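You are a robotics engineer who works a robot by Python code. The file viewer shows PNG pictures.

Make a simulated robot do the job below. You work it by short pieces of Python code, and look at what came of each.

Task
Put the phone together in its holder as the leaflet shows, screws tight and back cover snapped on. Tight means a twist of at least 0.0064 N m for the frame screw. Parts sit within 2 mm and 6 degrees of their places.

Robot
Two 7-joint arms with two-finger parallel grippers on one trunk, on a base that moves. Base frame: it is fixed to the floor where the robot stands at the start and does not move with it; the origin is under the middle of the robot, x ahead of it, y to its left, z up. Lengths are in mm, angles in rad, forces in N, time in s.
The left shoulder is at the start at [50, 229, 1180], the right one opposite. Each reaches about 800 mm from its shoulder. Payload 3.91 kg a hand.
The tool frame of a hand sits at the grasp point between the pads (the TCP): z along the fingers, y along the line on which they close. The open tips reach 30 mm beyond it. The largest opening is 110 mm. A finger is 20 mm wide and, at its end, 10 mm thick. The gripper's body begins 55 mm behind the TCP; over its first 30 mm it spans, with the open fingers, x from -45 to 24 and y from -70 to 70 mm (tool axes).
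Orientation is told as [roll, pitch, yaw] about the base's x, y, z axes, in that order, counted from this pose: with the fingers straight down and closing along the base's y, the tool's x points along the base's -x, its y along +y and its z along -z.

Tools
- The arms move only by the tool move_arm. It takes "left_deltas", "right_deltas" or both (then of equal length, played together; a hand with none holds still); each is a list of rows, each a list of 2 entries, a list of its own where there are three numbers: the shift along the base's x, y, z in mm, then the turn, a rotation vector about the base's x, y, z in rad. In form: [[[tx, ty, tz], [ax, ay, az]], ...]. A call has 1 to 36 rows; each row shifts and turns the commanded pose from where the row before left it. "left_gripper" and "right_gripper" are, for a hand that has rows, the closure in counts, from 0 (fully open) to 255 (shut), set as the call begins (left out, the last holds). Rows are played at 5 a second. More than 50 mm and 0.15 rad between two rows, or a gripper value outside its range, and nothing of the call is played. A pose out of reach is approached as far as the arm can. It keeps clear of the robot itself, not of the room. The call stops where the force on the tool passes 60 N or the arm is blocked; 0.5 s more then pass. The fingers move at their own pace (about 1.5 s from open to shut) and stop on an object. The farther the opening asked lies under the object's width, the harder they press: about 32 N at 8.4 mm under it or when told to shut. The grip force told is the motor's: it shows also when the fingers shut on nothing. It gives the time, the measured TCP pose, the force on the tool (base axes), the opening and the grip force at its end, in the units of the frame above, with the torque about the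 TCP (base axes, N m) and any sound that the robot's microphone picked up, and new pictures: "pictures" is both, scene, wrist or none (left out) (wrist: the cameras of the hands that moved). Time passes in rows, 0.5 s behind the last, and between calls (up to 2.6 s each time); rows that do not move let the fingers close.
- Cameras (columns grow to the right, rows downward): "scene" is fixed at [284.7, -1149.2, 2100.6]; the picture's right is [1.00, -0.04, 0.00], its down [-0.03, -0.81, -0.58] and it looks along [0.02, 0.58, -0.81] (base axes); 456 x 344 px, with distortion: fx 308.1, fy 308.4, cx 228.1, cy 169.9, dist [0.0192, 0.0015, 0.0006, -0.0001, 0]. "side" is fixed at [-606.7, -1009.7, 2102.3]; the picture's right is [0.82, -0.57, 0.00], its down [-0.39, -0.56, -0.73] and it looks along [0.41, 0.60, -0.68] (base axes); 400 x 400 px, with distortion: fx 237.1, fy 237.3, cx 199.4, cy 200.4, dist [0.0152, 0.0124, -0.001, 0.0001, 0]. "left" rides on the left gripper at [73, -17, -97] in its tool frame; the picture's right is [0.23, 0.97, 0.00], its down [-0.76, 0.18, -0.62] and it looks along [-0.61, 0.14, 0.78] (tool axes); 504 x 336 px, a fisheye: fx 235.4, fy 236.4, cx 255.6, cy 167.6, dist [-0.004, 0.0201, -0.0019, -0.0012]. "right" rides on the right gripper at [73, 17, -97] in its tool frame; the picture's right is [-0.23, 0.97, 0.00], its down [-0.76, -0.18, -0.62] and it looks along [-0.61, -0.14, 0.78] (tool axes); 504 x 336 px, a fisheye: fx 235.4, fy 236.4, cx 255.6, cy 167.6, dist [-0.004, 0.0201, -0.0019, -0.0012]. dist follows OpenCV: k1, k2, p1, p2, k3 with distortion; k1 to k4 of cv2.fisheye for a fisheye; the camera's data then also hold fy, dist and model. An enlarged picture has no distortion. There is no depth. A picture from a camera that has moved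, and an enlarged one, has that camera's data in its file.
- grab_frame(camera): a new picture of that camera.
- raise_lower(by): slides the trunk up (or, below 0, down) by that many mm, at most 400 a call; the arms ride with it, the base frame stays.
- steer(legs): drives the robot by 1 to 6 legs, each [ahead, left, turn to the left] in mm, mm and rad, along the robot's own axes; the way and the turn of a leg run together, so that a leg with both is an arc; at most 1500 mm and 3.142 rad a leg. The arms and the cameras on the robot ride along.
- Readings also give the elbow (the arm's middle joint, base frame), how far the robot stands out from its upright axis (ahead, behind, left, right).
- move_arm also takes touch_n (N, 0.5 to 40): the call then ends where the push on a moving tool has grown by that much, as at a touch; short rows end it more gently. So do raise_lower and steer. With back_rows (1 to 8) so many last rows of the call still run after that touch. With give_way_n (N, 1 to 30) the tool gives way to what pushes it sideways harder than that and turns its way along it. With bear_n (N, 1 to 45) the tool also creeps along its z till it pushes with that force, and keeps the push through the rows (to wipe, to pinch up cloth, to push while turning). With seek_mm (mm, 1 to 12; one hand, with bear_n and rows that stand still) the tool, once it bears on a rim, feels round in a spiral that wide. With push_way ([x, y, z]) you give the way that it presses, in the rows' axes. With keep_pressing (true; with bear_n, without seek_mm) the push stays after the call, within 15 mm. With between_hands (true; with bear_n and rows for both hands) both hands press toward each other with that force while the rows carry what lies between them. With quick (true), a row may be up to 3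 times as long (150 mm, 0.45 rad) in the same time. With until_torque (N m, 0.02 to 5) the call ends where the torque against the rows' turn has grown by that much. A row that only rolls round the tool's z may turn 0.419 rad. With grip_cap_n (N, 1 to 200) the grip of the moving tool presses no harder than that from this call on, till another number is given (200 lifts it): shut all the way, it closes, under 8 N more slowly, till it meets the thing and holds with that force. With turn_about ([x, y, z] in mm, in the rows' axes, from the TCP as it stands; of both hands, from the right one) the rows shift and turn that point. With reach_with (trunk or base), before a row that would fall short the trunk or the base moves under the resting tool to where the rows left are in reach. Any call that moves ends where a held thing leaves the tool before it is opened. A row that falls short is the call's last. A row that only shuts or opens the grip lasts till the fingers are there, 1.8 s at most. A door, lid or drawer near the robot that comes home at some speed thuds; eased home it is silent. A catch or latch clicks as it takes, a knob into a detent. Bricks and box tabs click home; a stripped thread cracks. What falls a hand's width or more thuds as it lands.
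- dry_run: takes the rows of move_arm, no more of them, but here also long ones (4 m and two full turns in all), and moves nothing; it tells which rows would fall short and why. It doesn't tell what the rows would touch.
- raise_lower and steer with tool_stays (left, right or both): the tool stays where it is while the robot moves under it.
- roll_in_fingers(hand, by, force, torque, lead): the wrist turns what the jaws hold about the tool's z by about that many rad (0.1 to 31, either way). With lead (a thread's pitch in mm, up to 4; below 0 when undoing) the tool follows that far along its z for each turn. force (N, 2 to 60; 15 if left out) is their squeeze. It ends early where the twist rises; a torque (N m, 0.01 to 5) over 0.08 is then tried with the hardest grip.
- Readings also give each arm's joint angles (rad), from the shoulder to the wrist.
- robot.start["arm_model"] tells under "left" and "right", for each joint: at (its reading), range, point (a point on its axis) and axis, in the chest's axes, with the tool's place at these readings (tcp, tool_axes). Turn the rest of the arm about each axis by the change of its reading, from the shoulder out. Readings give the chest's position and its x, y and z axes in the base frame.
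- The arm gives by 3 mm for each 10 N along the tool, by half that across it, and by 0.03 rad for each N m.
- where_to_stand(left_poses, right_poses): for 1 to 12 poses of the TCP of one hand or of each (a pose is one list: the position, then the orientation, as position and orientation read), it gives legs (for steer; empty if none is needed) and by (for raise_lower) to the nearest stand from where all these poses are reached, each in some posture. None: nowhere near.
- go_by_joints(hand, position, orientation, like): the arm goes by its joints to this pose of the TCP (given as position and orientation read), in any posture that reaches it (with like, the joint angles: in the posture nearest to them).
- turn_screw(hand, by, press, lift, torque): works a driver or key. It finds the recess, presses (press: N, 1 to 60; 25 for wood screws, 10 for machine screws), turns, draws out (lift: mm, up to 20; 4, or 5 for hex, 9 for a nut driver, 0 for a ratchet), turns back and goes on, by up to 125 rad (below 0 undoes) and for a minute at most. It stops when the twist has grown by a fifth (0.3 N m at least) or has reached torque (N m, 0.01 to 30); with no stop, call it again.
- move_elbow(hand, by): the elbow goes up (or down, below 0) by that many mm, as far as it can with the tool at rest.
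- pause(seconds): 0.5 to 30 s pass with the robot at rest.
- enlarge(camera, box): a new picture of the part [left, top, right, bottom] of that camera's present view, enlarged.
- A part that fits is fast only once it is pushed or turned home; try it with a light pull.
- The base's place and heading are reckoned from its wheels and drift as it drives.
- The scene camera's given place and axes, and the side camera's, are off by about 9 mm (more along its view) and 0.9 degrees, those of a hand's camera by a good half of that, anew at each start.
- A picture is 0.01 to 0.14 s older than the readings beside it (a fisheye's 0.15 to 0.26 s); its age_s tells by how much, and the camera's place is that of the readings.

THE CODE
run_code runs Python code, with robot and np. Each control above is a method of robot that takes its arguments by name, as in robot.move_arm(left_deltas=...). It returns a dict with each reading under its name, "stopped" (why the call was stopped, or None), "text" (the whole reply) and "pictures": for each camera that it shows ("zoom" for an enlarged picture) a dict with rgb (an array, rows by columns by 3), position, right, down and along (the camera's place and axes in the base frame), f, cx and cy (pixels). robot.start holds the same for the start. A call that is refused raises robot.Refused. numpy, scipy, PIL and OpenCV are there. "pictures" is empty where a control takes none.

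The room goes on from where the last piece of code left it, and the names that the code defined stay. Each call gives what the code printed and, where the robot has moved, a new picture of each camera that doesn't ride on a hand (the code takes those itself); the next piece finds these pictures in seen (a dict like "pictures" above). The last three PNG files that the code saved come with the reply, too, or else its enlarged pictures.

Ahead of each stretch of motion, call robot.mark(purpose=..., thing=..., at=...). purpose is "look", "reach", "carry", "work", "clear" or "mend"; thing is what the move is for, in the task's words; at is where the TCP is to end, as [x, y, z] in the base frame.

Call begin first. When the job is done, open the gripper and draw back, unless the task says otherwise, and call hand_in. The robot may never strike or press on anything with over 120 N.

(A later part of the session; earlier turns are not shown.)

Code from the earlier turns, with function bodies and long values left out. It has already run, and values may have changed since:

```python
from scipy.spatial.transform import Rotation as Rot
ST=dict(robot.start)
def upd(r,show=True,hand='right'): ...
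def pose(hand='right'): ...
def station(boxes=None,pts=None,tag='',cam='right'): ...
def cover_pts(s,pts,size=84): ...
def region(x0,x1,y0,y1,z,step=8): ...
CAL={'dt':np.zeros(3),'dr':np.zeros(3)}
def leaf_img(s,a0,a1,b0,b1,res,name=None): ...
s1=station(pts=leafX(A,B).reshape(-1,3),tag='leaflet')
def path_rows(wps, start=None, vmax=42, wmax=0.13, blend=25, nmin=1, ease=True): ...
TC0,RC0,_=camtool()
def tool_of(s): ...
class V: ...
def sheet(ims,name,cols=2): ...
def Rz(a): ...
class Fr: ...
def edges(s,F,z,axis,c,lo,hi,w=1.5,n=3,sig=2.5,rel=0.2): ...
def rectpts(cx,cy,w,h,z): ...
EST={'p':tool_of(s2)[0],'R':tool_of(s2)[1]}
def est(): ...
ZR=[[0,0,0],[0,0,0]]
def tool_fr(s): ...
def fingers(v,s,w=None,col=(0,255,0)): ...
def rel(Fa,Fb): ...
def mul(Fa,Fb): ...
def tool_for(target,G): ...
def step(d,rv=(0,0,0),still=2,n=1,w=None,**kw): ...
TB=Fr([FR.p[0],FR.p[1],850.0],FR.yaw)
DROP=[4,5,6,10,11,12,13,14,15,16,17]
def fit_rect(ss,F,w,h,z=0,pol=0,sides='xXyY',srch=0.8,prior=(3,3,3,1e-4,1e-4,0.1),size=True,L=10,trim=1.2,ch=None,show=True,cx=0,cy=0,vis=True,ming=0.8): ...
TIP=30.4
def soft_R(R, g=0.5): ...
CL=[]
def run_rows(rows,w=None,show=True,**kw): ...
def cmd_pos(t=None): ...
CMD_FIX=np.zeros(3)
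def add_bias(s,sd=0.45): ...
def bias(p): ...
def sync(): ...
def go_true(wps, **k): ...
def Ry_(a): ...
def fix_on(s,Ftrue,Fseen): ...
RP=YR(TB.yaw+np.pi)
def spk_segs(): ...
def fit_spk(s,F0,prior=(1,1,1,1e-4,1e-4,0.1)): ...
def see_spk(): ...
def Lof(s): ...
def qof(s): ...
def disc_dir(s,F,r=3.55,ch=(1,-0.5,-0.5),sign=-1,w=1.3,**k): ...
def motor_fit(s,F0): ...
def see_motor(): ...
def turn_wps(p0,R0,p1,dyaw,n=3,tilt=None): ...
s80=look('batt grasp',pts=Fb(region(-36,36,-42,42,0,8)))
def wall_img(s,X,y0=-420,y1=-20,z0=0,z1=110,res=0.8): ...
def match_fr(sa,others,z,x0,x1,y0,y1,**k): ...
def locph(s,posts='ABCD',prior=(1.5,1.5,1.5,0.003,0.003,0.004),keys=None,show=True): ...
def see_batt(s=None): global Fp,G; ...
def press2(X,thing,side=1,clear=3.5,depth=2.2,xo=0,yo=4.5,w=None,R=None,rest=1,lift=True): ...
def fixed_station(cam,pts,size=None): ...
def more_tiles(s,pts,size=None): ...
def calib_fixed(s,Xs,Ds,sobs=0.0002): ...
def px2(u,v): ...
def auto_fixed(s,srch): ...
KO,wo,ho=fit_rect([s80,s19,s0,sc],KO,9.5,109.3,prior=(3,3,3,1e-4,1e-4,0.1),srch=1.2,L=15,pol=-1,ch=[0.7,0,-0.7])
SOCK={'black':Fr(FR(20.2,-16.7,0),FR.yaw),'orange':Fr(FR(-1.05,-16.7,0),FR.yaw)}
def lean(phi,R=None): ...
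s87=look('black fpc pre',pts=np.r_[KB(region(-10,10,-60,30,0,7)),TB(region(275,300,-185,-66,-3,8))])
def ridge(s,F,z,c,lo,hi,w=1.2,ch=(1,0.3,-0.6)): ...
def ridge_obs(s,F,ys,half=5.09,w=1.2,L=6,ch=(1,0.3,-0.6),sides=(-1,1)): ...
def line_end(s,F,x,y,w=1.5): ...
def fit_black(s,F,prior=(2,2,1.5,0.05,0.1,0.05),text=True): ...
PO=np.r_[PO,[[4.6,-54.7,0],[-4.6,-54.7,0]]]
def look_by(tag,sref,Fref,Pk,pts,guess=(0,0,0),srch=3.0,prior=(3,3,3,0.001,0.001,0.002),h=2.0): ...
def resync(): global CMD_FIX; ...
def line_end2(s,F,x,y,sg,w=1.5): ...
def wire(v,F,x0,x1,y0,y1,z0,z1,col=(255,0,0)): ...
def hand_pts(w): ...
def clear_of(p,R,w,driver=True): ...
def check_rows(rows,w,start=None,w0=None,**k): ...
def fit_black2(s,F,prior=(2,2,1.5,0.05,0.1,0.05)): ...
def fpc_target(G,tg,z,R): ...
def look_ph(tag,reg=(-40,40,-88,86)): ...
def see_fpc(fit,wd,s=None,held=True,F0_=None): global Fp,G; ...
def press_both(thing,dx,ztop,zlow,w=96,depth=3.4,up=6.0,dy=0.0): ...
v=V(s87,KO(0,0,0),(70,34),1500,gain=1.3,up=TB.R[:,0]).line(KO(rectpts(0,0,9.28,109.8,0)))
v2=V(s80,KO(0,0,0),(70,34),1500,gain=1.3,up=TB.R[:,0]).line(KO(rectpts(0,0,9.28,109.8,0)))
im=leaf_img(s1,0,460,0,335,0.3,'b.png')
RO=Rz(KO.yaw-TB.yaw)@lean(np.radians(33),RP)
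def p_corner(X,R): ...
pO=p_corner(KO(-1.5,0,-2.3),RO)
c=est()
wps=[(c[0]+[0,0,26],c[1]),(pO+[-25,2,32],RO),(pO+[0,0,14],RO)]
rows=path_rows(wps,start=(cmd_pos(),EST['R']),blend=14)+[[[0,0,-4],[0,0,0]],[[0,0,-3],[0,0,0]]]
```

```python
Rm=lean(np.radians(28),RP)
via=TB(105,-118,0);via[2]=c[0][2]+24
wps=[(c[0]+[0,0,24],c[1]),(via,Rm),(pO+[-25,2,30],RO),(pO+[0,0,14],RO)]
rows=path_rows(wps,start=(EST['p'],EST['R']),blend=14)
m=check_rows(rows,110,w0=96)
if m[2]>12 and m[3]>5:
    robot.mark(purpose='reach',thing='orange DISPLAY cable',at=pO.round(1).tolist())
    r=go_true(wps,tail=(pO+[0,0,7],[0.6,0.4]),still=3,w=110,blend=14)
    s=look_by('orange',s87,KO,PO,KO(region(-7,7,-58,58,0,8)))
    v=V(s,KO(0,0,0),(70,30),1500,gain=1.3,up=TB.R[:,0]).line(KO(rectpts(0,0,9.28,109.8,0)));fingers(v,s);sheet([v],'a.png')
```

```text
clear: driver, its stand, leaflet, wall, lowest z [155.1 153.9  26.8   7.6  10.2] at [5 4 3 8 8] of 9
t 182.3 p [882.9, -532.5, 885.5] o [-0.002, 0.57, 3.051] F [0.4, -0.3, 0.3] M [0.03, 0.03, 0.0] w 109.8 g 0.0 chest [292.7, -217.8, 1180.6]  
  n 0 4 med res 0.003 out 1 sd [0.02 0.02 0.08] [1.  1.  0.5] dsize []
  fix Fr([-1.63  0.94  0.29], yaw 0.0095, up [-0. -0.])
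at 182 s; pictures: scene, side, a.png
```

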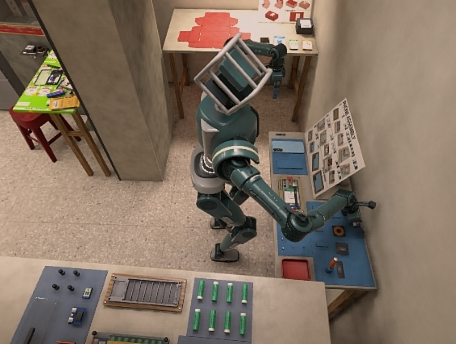

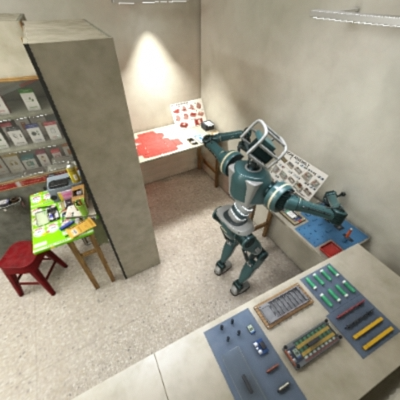

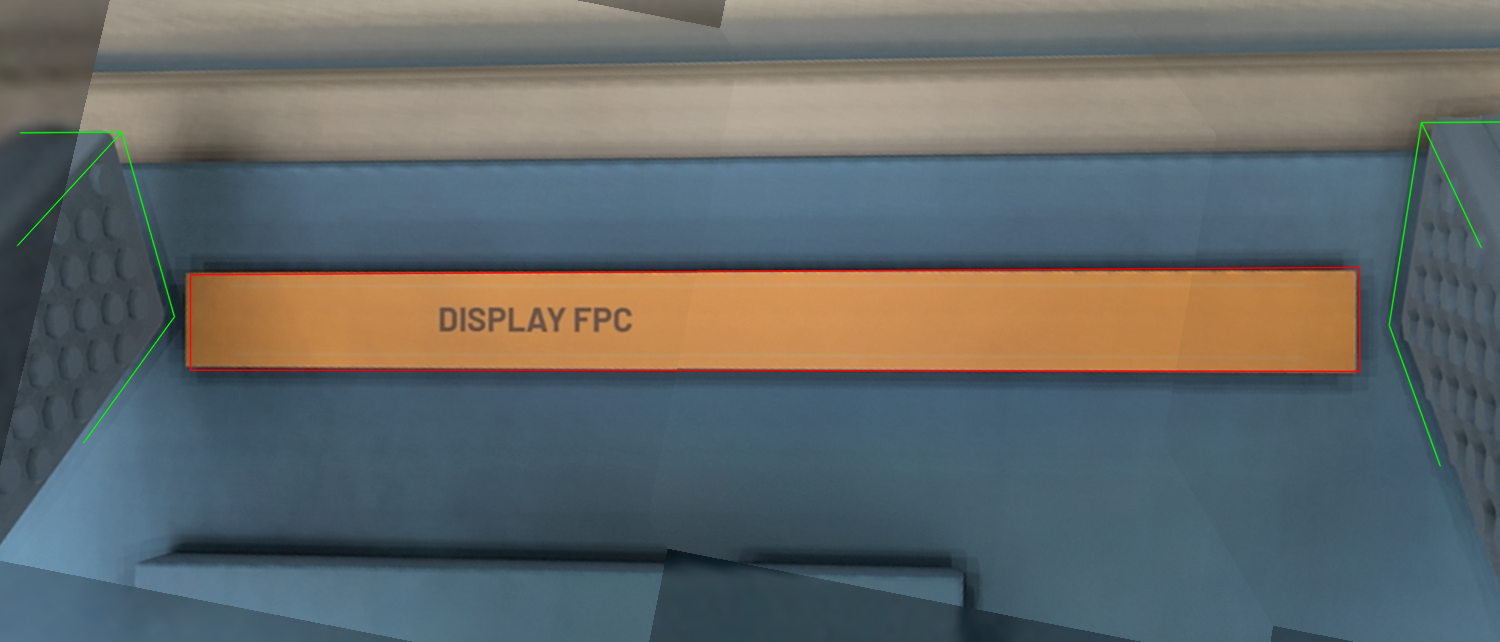

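```python
def fit_or(s,F,prior=(2,2,2,0.003,0.003,0.05),srch=1.0):
    return fit_rect([s],F,9.28,109.8,0,srch=srch,prior=prior,size=False,vis=False,ch=(1,0.2,-1),L=8)[0]
def see_or(s):
    F=fit_or(s,KO);print('fix',rel(KO,F));fix_on(s,KO,F);T_=tool_fr(s)
    print('corners in cable frame',KO.inv(T_([[-9.8,55.55-0.1,TIP],[-9.8,-55.55-0.1,TIP]])).round(2).tolist(),'tool err',Rot.from_matrix(RO@T_.R.T).as_rotvec().round(4))
    v=V(s,KO(0,0,0),(70,22),1500,gain=1.3,up=TB.R[:,0]).line(KO(rectpts(0,0,9.28,109.8,0)));fingers(v,s);sheet([v],'a.png')
see_or(s);sO=s
print([edges(s,KO,0,1,0,a,a+4,w=3) for a in(-57,53)],[edges(s,KO,0,0,y,a,a+3,w=3,n=1) for y in(-45,0,45) for a in(-6,3)])
print(EST['p']-cmd_pos(),bias(EST['p']))
```

```text
n 30 0 med res 0.068 out 0 sd [0.01 0.06 0.1 ] [2.9 3.  0.5] dsize []
fix Fr([0.03 0.29 0.09], yaw -0.0040, up [ 0.    -0.005])
corners in cable frame [[-0.22, -56.76, 4.62], [0.4, 54.34, 4.04]] tool err [ 0.005 -0.     0.006]
[[(-2.24, -0.0), (-0.89, -0.0), (0.58, -0.1)], [(-0.31, -0.1), (0.49, 0.1), (0.68, 0.1)]] [[(-45.86, 0.5)], [(-46.26, 0.5)], [(-2.94, -0.5)], [(-2.95, -0.5)], [(42.9, -0.1)], [(42.26, -0.1)]]
[ 4.111 -1.866 -1.336] [ 2.628 -0.744 -0.961]
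at 182 s; pictures: a.png
```

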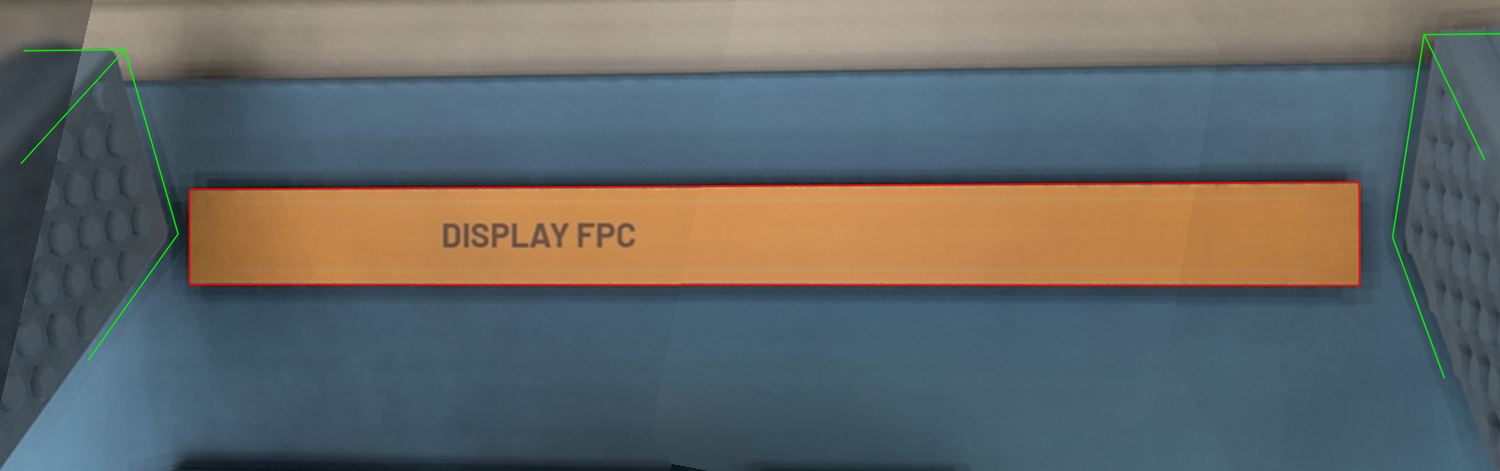

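```python
d=TB.R@[-1.3,1.15,0]
r=run_rows([[(d+[0,0,-1.8]).tolist(),[0.003,0,0.003]],[[0,0,-1.6],[0,0,0]],ZR,ZR,ZR])
def look_or(tag='orange'):
    s=station(tag=tag);DROP.add(s['id']) if isinstance(DROP,set) else DROP.append(s['id'])
    tc=TC0+RC0@CAL['dt'];rc=RC0@Rot.from_rotvec(CAL['dr']).as_matrix()
    s['Cb']=EST['p']+EST['R']@tc;s['Rb']=EST['R']@rc;cover_pts(s,KO(region(-7,7,-58,58,0,8)))
    F=fit_or(s,KO,srch=2.0);fix_on(s,KO,F);print(rel(KO,F));see_or(s);return s
s=look_or()
```

```text
t 183.4 p [879.0, -531.2, 881.7] o [0.0, 0.57, 3.059] F [-0.4, 0.8, 0.9] M [0.01, 0.0, 0.04] w 109.8 g 0.1 chest [292.7, -217.9, 1180.6]  
  n 30 0 med res 0.071 out 0 sd [0.01 0.06 0.1 ] [2.9 3.  0.5] dsize []
Fr([ 1.46 -0.35  0.21], yaw -0.0069, up [ 0.001 -0.005])
  n 30 0 med res 0.068 out 0 sd [0.01 0.06 0.09] [2.9 3.  0.5] dsize []
fix Fr([ 0.   -0.07 -0.08], yaw 0.0000, up [ 0.001 -0.004])
corners in cable frame [[-2.45, -55.08, 1.41], [-2.92, 56.01, 0.16]] tool err [ 0.011  0.001 -0.004]
at 183 s; pictures: scene, side, a.png
```

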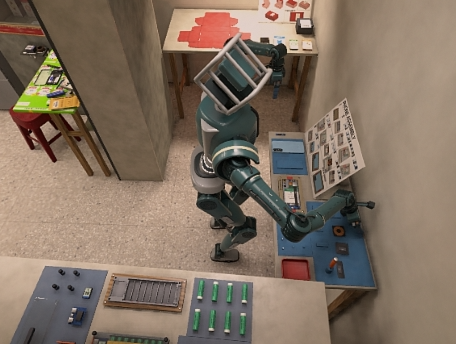

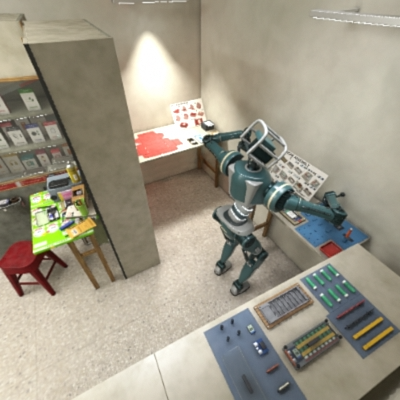

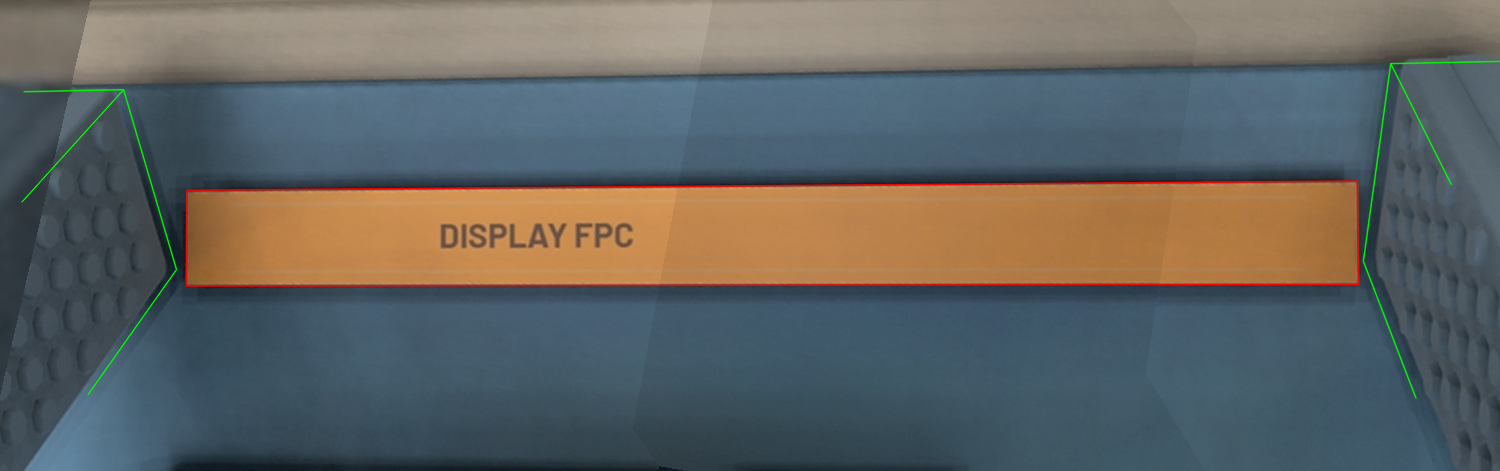

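```python
d=TB.R@[0.8,-0.3,0]
r=run_rows([[(d+[0,0,-1.6]).tolist(),[0,0,0]],[[0,0,-1.5],[0,0,0]],ZR,ZR,ZR])
def fit_or(s,F,prior=(2,2,2,0.0005,0.0005,0.05),srch=1.0):
    return fit_rect([s],F,9.15,109.8,0,srch=srch,prior=prior,size=False,vis=False,ch=(1,0.2,-1),L=8)[0]
EST['R']=Rot.from_rotvec([-0.011,0,0]).as_matrix()@EST['R']
s=look_or()
```

```text
t 184.5 p [880.0, -531.0, 878.7] o [0.0, 0.57, 3.059] F [0.5, -0.7, 0.3] M [-0.01, 0.02, -0.03] w 109.8 g 0.0 chest [292.6, -217.8, 1180.6]  
  n 30 0 med res 0.017 out 0 sd [0.01 0.03 0.07] [0.5 0.5 0.3] dsize []
Fr([-0.12 -0.69 -0.51], yaw -0.0014, up [-0.  0.])
  n 30 0 med res 0.017 out 0 sd [0.01 0.03 0.07] [0.5 0.5 0.3] dsize []
fix Fr([-0.  0.  0.], yaw -0.0000, up [-0.  0.])
corners in cable frame [[-1.42, -55.02, -0.57], [-2.04, 56.05, -3.02]] tool err [ 0.022  0.001 -0.006]
at 185 s; pictures: scene, side, a.png
```

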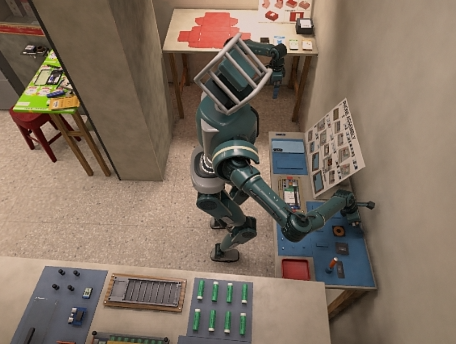

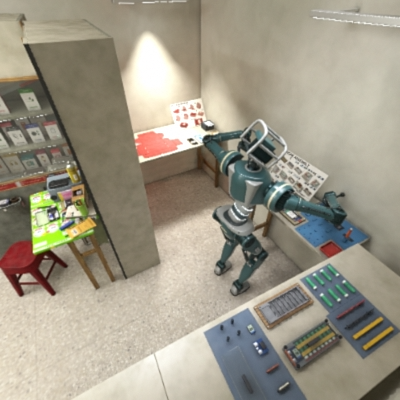

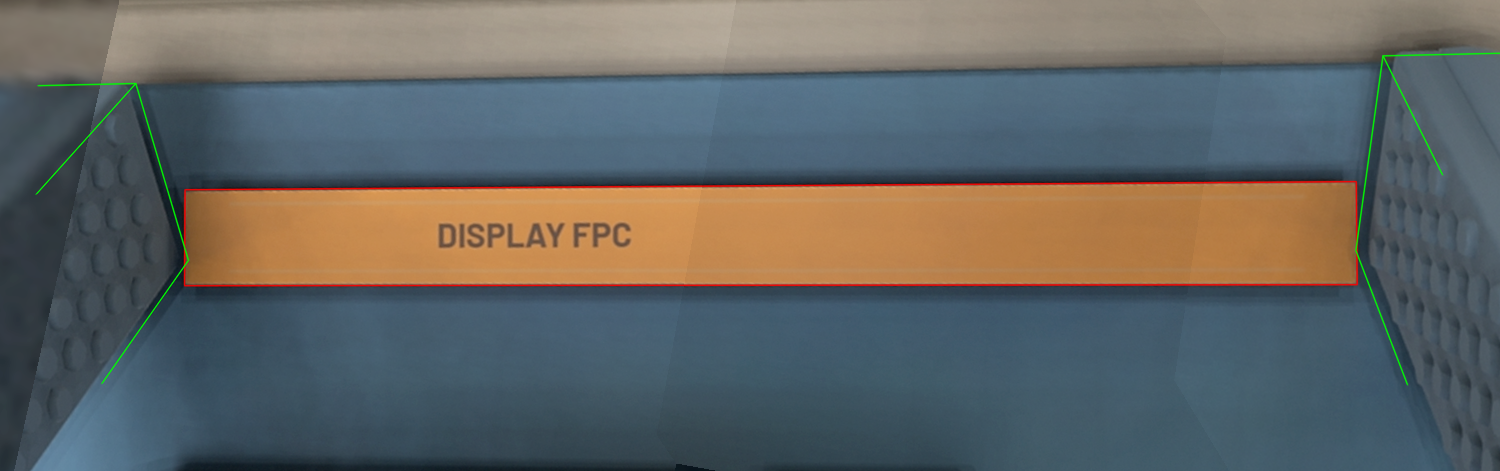

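```python
def reset_cam(s,p=None):
    tc=TC0+RC0@CAL['dt'];rc=RC0@Rot.from_rotvec(CAL['dr']).as_matrix();R=s['tcp'][1];p=tool_of(s)[0] if p is None else p
    s['Cb']=p+R@tc;s['Rb']=R@rc
reset_cam(s);F=fit_or(s,KO,srch=2.0);fix_on(s,KO,F);see_or(s)
F=fit_or(s,KO,prior=(2,2,2,0.03,0.0005,0.05));print(rel(KO,F))
```

```text
n 30 0 med res 0.018 out 0 sd [0.01 0.03 0.07] [0.5 0.5 0.3] dsize []
  n 30 0 med res 0.018 out 0 sd [0.01 0.03 0.07] [0.5 0.5 0.3] dsize []
fix Fr([ 0. -0. -0.], yaw -0.0000, up [ 0. -0.])
corners in cable frame [[-1.41, -55.37, -2.13], [-2.08, 55.72, -2.14]] tool err [-0.    -0.006 -0.006]
  n 30 0 med res 0.010 out 0 sd [0.01 0.16 0.17] [8.9 0.5 0.3] dsize []
Fr([ 0.   -0.13 -0.13], yaw 0.0001, up [ 0.    -0.007])
at 185 s; pictures: a.png
```

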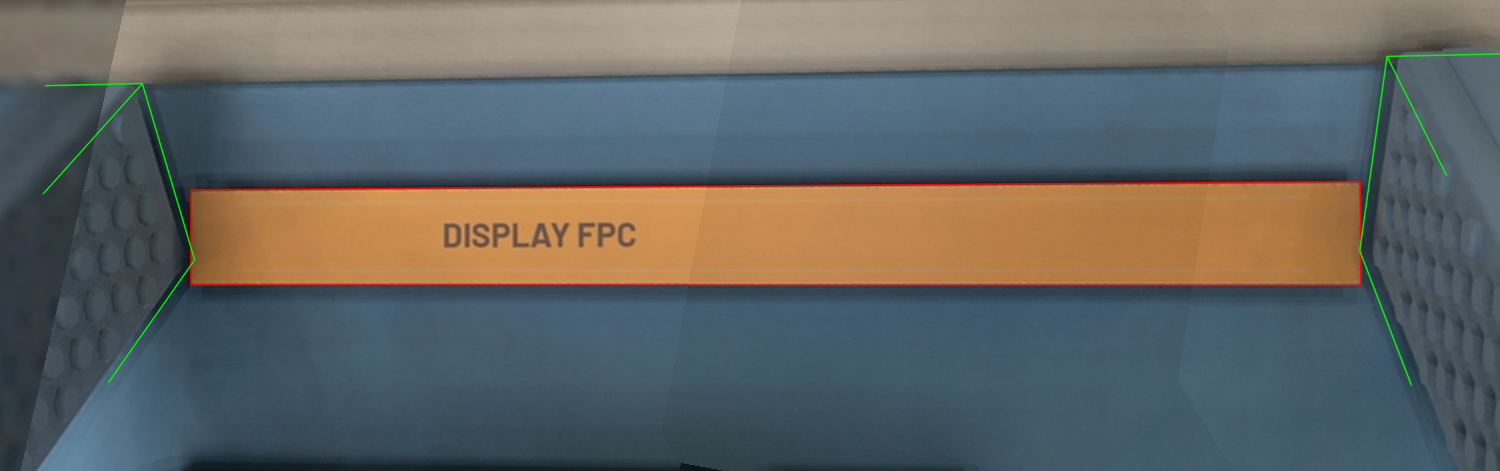

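```python
add_bias(s);sync()
r=run_rows([ZR,ZR,ZR],w=104.4)
s=station(tag='orange held');DROP.add(s['id']) if isinstance(DROP,set) else DROP.append(s['id'])
reset_cam(s,EST['p']);cover_pts(s,KO(region(-7,7,-58,58,0,8)))
F=fit_rect([s],KO,9.15,109.8,0,srch=1.0,prior=(2,2,2,0.02,0.03,0.05),size=False,vis=False,ch=(1,0.2,-1),L=8)[0];print(rel(KO,F));G=rel(tool_fr(s),F);print(G.p)
v=V(s,KO(0,0,0),(70,22),1500,gain=1.3,up=TB.R[:,0]).line(F(rectpts(0,0,9.15,109.8,0)));fingers(v,s);sheet([v],'a.png')
```

```text
t 185.5 p [880.0, -531.0, 878.7] o [0.0, 0.57, 3.059] F [-0.2, -1.0, -0.3] M [-0.01, 0.0, 0.01] w 108.7 g 13.9 chest [292.6, -217.9, 1180.6]  
  n 30 0 med res 0.013 out 0 sd [0.01 0.15 0.17] [ 8.4 24.4  0.3] dsize []
Fr([-0.29  0.29  0.25], yaw -0.0044, up [ 0.005 -0.003])
[-7.134  0.218 29.471]
at 186 s; pictures: scene, side, a.png
```

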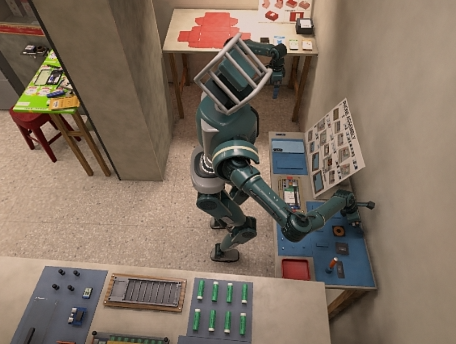

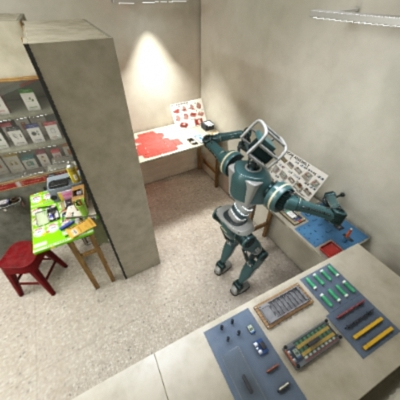

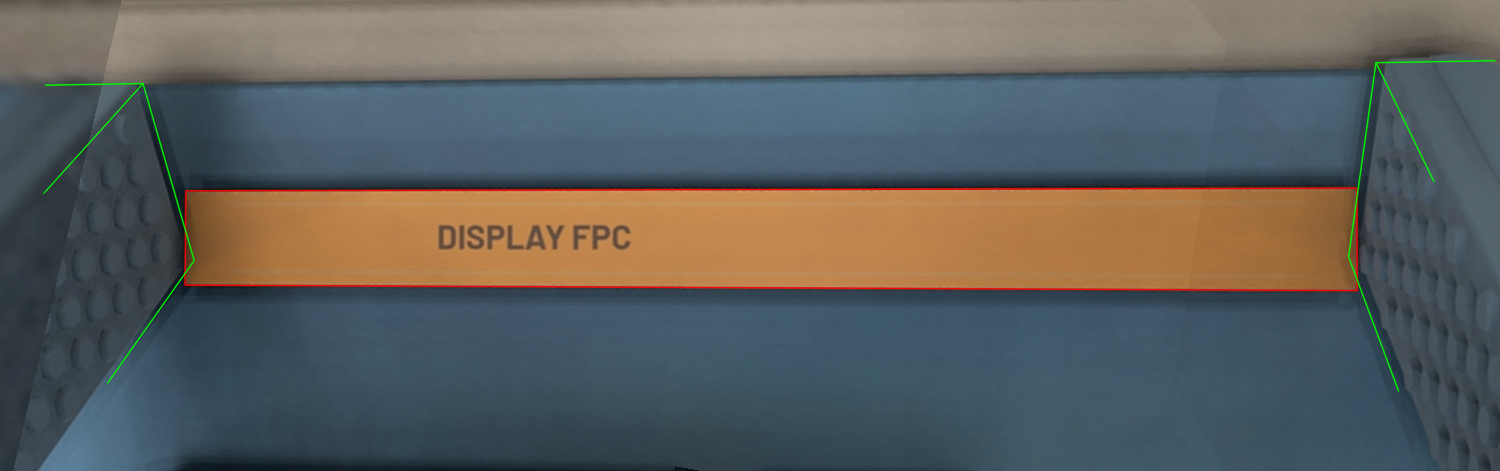

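```python
tg=SOCK['orange'];c=est();T0=Fr(c[0],R=c[1]);Fh=mul(T0,G);G=rel(T0,Fr(Fh.p,Fh.yaw))
R1=soft_R(tool_for(tg,G)[1]);p1=tg(0,0,7.6)-R1@G.p
via=TB(100,-118,0);via[2]=p1[2]+22
wps=[(c[0]+[-3,0,20],c[1]),(via,R1),(p1+[8,-6,18],R1),(p1+[0,0,7],R1)]
m=check_rows(path_rows(wps,start=c,blend=14),108.7)
if m[2]>12 and m[3]>5:
    robot.mark(purpose='carry',thing='orange DISPLAY cable',at=(p1-[0,0,3]).round(1).tolist())
    r=go_true(wps,tail=(p1,[0.6,0.4]),still=3,blend=14)
    def fit_or2(s,F,prior=(2,2,2,0.02,0.03,0.05)): return fit_rect([s],F,9.15,109.8,0,srch=1.0,prior=(2,2,2,0.004,0.01,0.03),size=False,vis=False,ch=(1,0.2,-1),L=8)[0]
    s=see_fpc(fit_or2,9.15)
```

```text
clear: driver, its stand, leaflet, wall, lowest z [155.9 155.1  31.    9.7   5.3] at [2 3 4 0 0] of 9
DRY: right hand would fall short: row 7, 8 (row 7: joint 4 at its end (1 is at the shoulder); short by 16.0 mm and 0.0 rad; the last pose is in reach with the trunk moved by 50.0 mm; with reach_with the robot looks for a place from which the rows are in reach)
Traceback (most recent call last):
  File "code227", line 9, in <module>
    r=go_true(wps,tail=(p1,[0.6,0.4]),still=3,blend=14)
  File "code97", line 11, in go_true
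    if 'every row' not in t: print('DRY:',t);raise RuntimeError('reach')
                                             ^^^^^^^^^^^^^^^^^^^^^^^^^^^
RuntimeError: reach
at 186 s; pictures: scene, side
```

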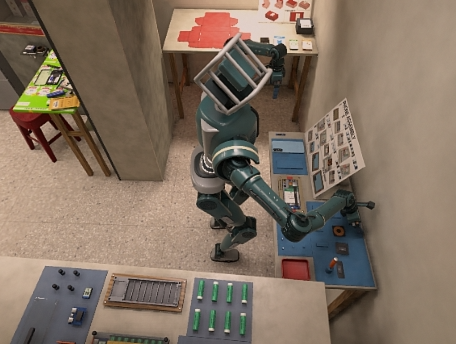

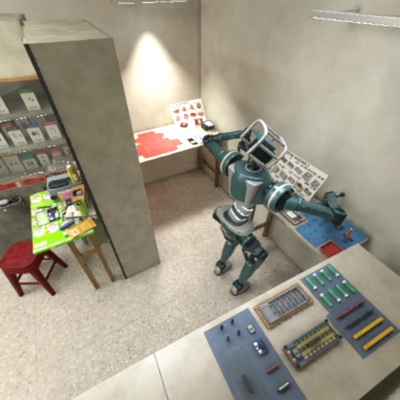

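```python
am=robot.start['arm_model']['right'];print(am if not isinstance(am,dict) else {k:am[k] for k in am})
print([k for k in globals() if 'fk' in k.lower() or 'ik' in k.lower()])
```

```text
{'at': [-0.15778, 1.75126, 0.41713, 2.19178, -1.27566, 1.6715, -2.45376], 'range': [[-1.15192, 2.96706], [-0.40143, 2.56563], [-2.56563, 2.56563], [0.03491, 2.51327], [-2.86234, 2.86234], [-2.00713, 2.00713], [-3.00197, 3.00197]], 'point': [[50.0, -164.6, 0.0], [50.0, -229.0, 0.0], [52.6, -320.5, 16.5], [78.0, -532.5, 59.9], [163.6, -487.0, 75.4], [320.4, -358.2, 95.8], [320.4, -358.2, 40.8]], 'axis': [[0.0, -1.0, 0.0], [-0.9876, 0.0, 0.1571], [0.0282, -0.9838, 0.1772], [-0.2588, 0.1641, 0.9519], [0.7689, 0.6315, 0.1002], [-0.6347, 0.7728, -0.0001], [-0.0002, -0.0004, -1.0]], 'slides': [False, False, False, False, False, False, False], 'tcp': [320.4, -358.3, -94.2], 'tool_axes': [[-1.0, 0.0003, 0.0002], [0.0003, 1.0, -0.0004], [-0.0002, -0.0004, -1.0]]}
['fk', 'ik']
at 186 s; pictures: none, as the robot has not moved
```

```python
P_=np.array(am['point']);A_=np.array(am['axis']);print(np.linalg.norm(P_[5]-P_[1]))
def dsw(q4): return np.linalg.norm(Rot.from_rotvec(A_[3]*(q4-am['at'][3])).apply(P_[5]-P_[3])+P_[3]-P_[1])
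print([(q,round(dsw(q))) for q in(0.3,1,2.2,2.3,2.4,2.45,2.5)])
def wrist_d(p,R,dz=0): 
    sh=np.array(ST['chest position'])+[50,-229,dz];return np.linalg.norm(np.array(p)-190*R[:,2]-sh)
print('now',wrist_d(*pose()),dsw(ST['right_joint angles'][3]))
for dz in(0,25,35,45,60): print(dz,[round(wrist_d(p,R,dz)) for p,R in wps+[(p1,R1)]])
```

```text
314.6211054586135
[(0.3, 609), (1, 555), (2.2, 312), (2.3, 286), (2.4, 258), (2.45, 245), (2.5, 230)]
now 463.98727344461844 460.4438000774902
0 [458, 289, 208, 209, 213]
25 [465, 299, 222, 225, 229]
35 [468, 303, 228, 231, 236]
45 [472, 308, 235, 238, 243]
60 [477, 316, 245, 249, 254]
at 186 s; pictures: none, as the robot has not moved
```

```python
robot.mark(purpose='carry',thing='orange DISPLAY cable',at=(p1-[0,0,3]).round(1).tolist())
a=pose();r=upd(robot.raise_lower(by=45));b=pose();print(b[0]-a[0],r['chest position'])
CMD_FIX=CMD_FIX+[0,0,45];EST['p']=EST['p']+[0,0,45];c=est()
via=TB(100,-118,0);via[2]=p1[2]+24
wps=[(via,R1),(p1+[8,-6,17],R1),(p1+[0,0,7],R1)]
m=check_rows(path_rows(wps,start=c,blend=14),108.7)
def fit_or2(s,F,prior=None): return fit_rect([s],F,9.15,109.8,0,srch=1.0,prior=(2,2,2,0.004,0.01,0.03),size=False,vis=False,ch=(1,0.2,-1),L=8)[0]
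if m[2]>12 and m[3]>5 and r['right_grip_force']>8:
    r=go_true(wps,tail=(p1,[0.6,0.4]),still=3,blend=14)
    s=see_fpc(fit_or2,9.15)
```

```text
t 186.7 stop None | p [881.4, -530.9, 923.6] o [-0.001, 0.569, 3.06] F [0.5, 0.5, 0.2] M [-0.02, -0.01, 0.01] w 108.7 g 14.7
[ 1.4  0.1 44.9] [294.6, -219.6, 1223.8]
clear: driver, its stand, leaflet, wall, lowest z [156.3 156.6  30.1  17.1  18.5] at [2 3 4 0 8] of 9
t 189.6 p [607.4, -398.5, 896.1] o [0.0, 0.57, 3.061] F [0.6, -0.2, -0.1] M [0.02, 0.0, -0.03] w 108.7 g 14.5 chest [294.9, -218.8, 1226.0]  
st 109 lm 14/25 inl 13 med 0.82 e [ 2.02  0.05 -1.45  4.8   1.73  1.85] sd [0.08 0.13 0.16 1.07 1.36 0.54] 
   tool [ 606.59 -399.1   894.24] [-0.007  0.566  3.058]
   vs expected [ 0.51 -0.74  1.43  6.09  3.17 -2.02]
  n 0 35 med res 0.015 out 12 sd [0.01 0.01 0.04] [0.6 1.6 0.2] dsize []
   {'sub': 5, 'main': 4, 'sub2': 6, 'batt': 12} ['A', 'B', 'C', 'D'] frame fix Fr([ 0.21  0.01 -0.38], yaw 0.0018, up [ 0.002 -0.005])
  n 30 0 med res 0.022 out 1 sd [0.01 0.07 0.11] [3.7 9.8 0.3] dsize []
FPC Fr([ 0.19 -0.68  9.74], yaw -0.0019, up [ 0.002 -0.005]) ends [[0.08, -55.43, 9.47], [0.29, 54.37, 10.01]] G [-6.99  0.4  29.23] corners [[-2.4, -72.0, 7.2], [-2.8, 38.0, 7.3]]
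at 190 s; pictures: scene, side, b.png
```

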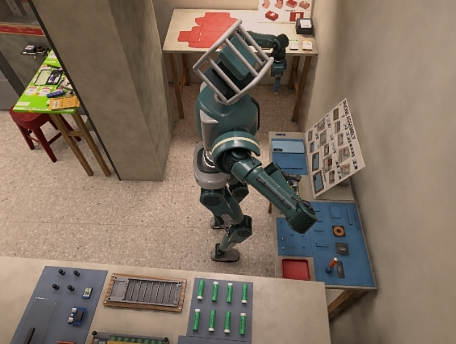

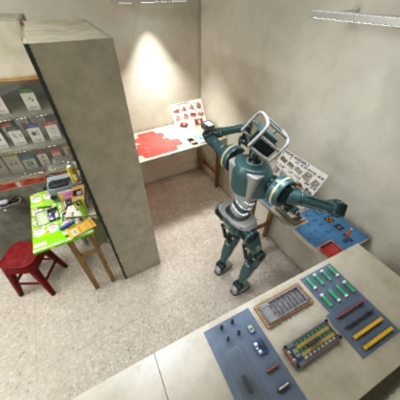

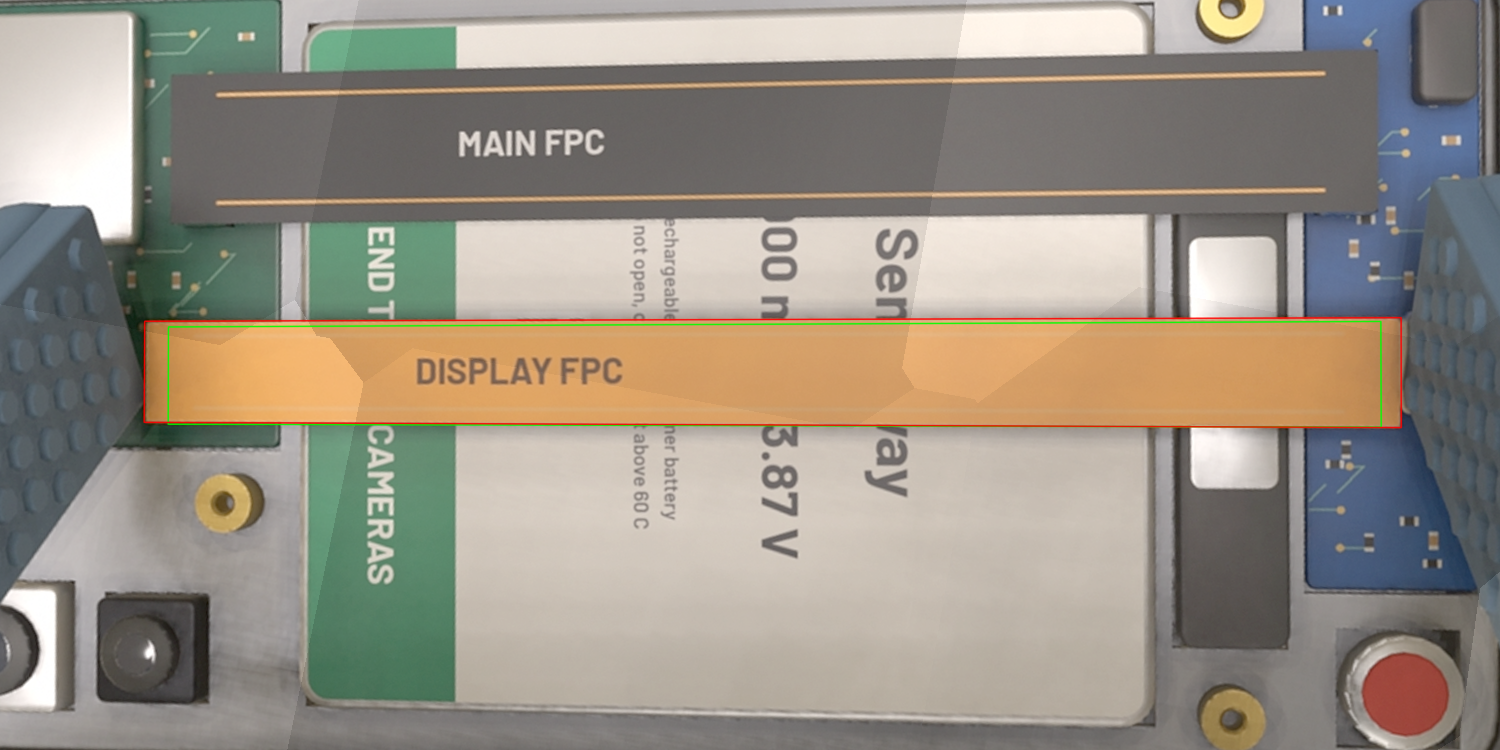

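```python
add_bias(s);d=TB.R@[-0.15,0.7,0]
r=run_rows([[(d+[0,0,-2.4]).tolist(),[0,0,0]],[[0,0,-1.8],[0,0,0]],ZR,ZR,ZR])
s=see_fpc(fit_or2,9.15)
```

```text
t 190.7 p [606.7, -396.1, 891.4] o [0.003, 0.572, 3.061] F [1.6, 0.0, 2.3] M [-0.11, -0.02, 0.01] w 108.7 g 14.4 chest [294.8, -218.8, 1226.1]  
st 110 lm 14/22 inl 14 med 0.56 e [ 2.35  0.41 -2.13  2.2   3.69  2.01] sd [0.07 0.12 0.15 1.12 1.28 0.53] 
   tool [ 606.89 -397.68  889.59] [-0.001  0.569  3.061]
   vs expected [ 0.71  0.47 -0.89 -0.06  0.17  1.29]
  n 0 30 med res 0.017 out 13 sd [0.01 0.01 0.04] [0.6 1.5 0.2] dsize []
   {'sub': 2, 'main': 4, 'sub2': 3, 'batt': 13} ['A', 'B', 'C', 'D'] frame fix Fr([ 0.08 -0.08 -0.15], yaw 0.0016, up [ 0.004 -0.004])
  n 30 0 med res 0.044 out 0 sd [0.01 0.07 0.1 ] [3.7 9.7 0.4] dsize []
FPC Fr([0.55 0.77 4.45], yaw -0.0017, up [ 0.002 -0.003]) ends [[0.46, -53.98, 4.27], [0.65, 55.82, 4.62]] G [-7.24  0.29 29.56] corners [[-2.0, -70.7, 2.5], [-2.4, 39.3, 2.2]]
at 191 s; pictures: scene, side, b.png
```

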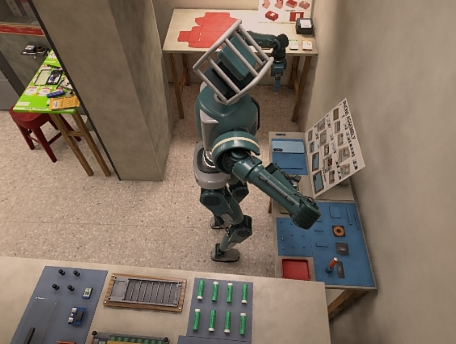

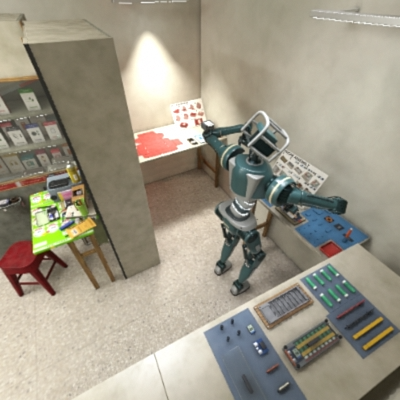

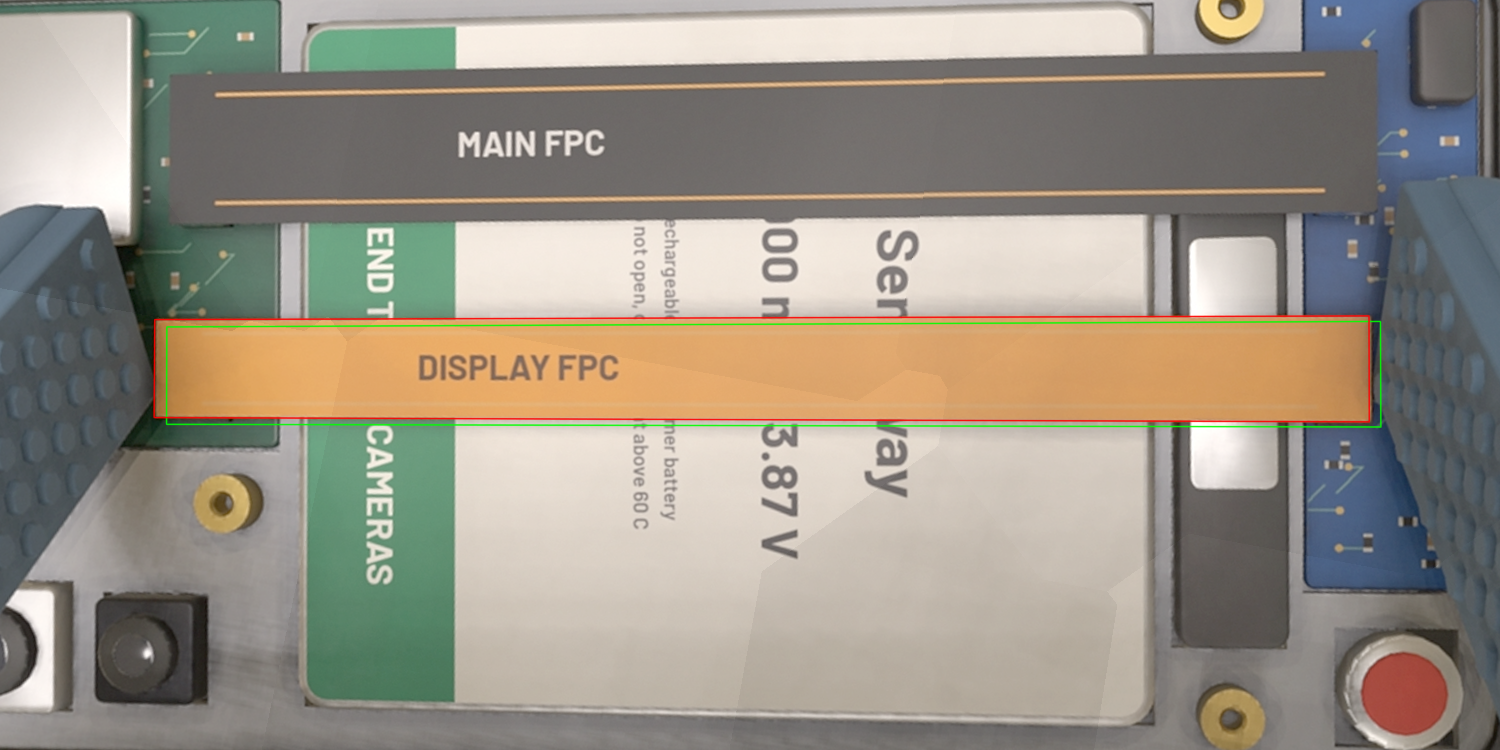

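```python
d=TB.R@[-0.45,-0.5,0.6]
r=step(d,still=3)
s=see_fpc(fit_or2,9.15)
```

```text
t 191.6 p [606.5, -397.0, 892.3] o [0.001, 0.572, 3.059] F [-0.5, 0.6, 0.9] M [-0.04, -0.01, -0.02] w 108.7 g 14.7 chest [294.3, -218.5, 1224.4]  
st 111 lm 14/22 inl 13 med 0.52 e [ 1.65  1.91 -0.91  4.43  2.99  2.36] sd [0.07 0.13 0.15 1.17 1.28 0.53] 
   tool [ 605.74 -397.76  890.01] [-0.003  0.567  3.059]
   vs expected [-0.45  0.12 -0.35  6.57  4.92  1.54]
  n 0 33 med res 0.018 out 13 sd [0.01 0.01 0.04] [0.6 1.5 0.2] dsize []
   {'sub': 3, 'main': 5, 'sub2': 4, 'batt': 13} ['A', 'B', 'C', 'D'] frame fix Fr([ 0.08 -0.14 -0.04], yaw 0.0015, up [ 0.002 -0.003])
  n 30 0 med res 0.038 out 0 sd [0.01 0.07 0.1 ] [3.7 9.7 0.4] dsize []
FPC Fr([-0.63  0.63  4.61], yaw -0.0014, up [ 0.01  -0.012]) ends [[-0.71, -54.12, 3.94], [-0.54, 55.67, 5.28]] G [-7.31  0.36 29.66] corners [[-3.2, -70.7, 2.7], [-3.6, 39.3, 2.6]]
at 192 s; pictures: scene, side, b.png
```

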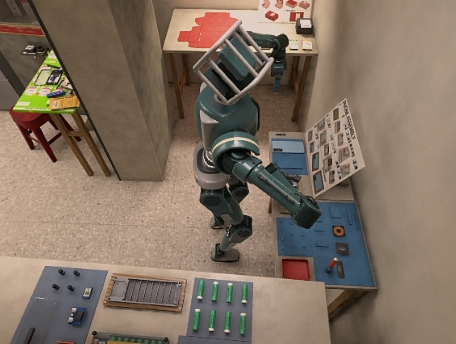

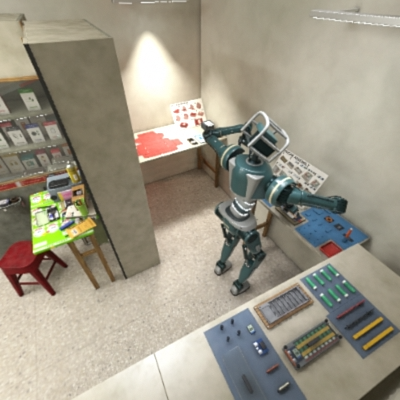

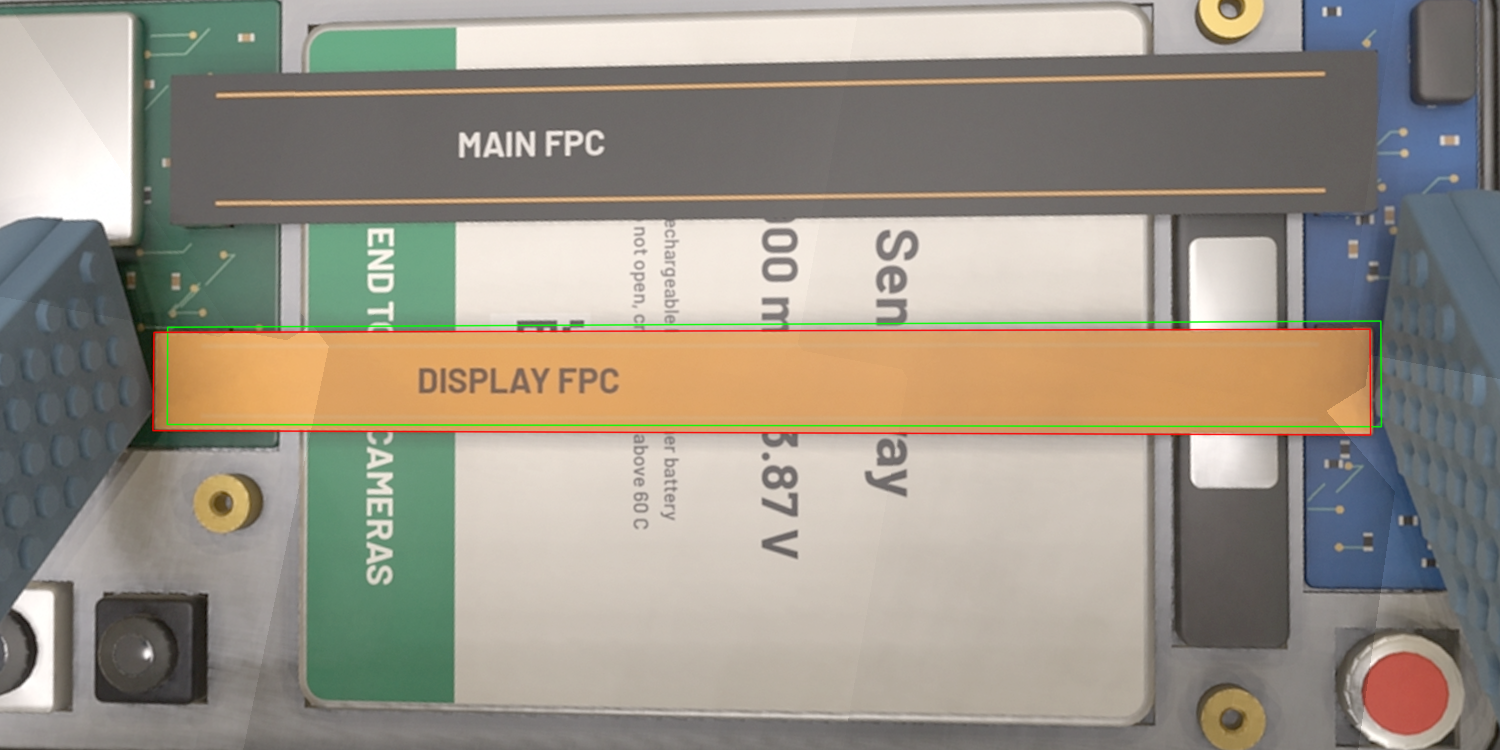

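```python
d=TB.R@[0.25,-0.6,0.0]
r=step(d,still=3)
s=see_fpc(fit_or2,9.15)
```

```text
t 192.5 p [606.7, -398.9, 892.3] o [0.004, 0.572, 3.063] F [0.6, 1.0, 2.7] M [-0.09, -0.04, -0.01] w 108.7 g 14.3 chest [294.3, -218.4, 1224.4]  
st 112 lm 14/22 inl 13 med 0.52 e [0.6  1.08 0.24 3.78 2.56 2.51] sd [0.07 0.13 0.15 1.17 1.28 0.53] 
   tool [ 605.71 -398.44  889.71] [0.001 0.569 3.062]
   vs expected [-0.09 -0.33 -0.38 -0.16 -0.11  1.98]
  n 0 34 med res 0.014 out 13 sd [0.01 0.01 0.04] [0.5 1.5 0.2] dsize []
   {'sub': 3, 'main': 5, 'sub2': 5, 'batt': 13} ['A', 'B', 'C', 'D'] frame fix Fr([ 0.07 -0.09 -0.06], yaw 0.0011, up [ 0.001 -0.002])
  n 30 0 med res 0.034 out 0 sd [0.01 0.07 0.1 ] [3.7 9.7 0.4] dsize []
FPC Fr([-0.51 -0.27  4.2 ], yaw -0.0005, up [ 0.014 -0.013]) ends [[-0.54, -55.02, 3.51], [-0.48, 54.78, 4.88]] G [-7.37  0.44 29.78] corners [[-3.0, -71.5, 2.5], [-3.5, 38.5, 2.2]]
at 193 s; pictures: scene, side, b.png
```

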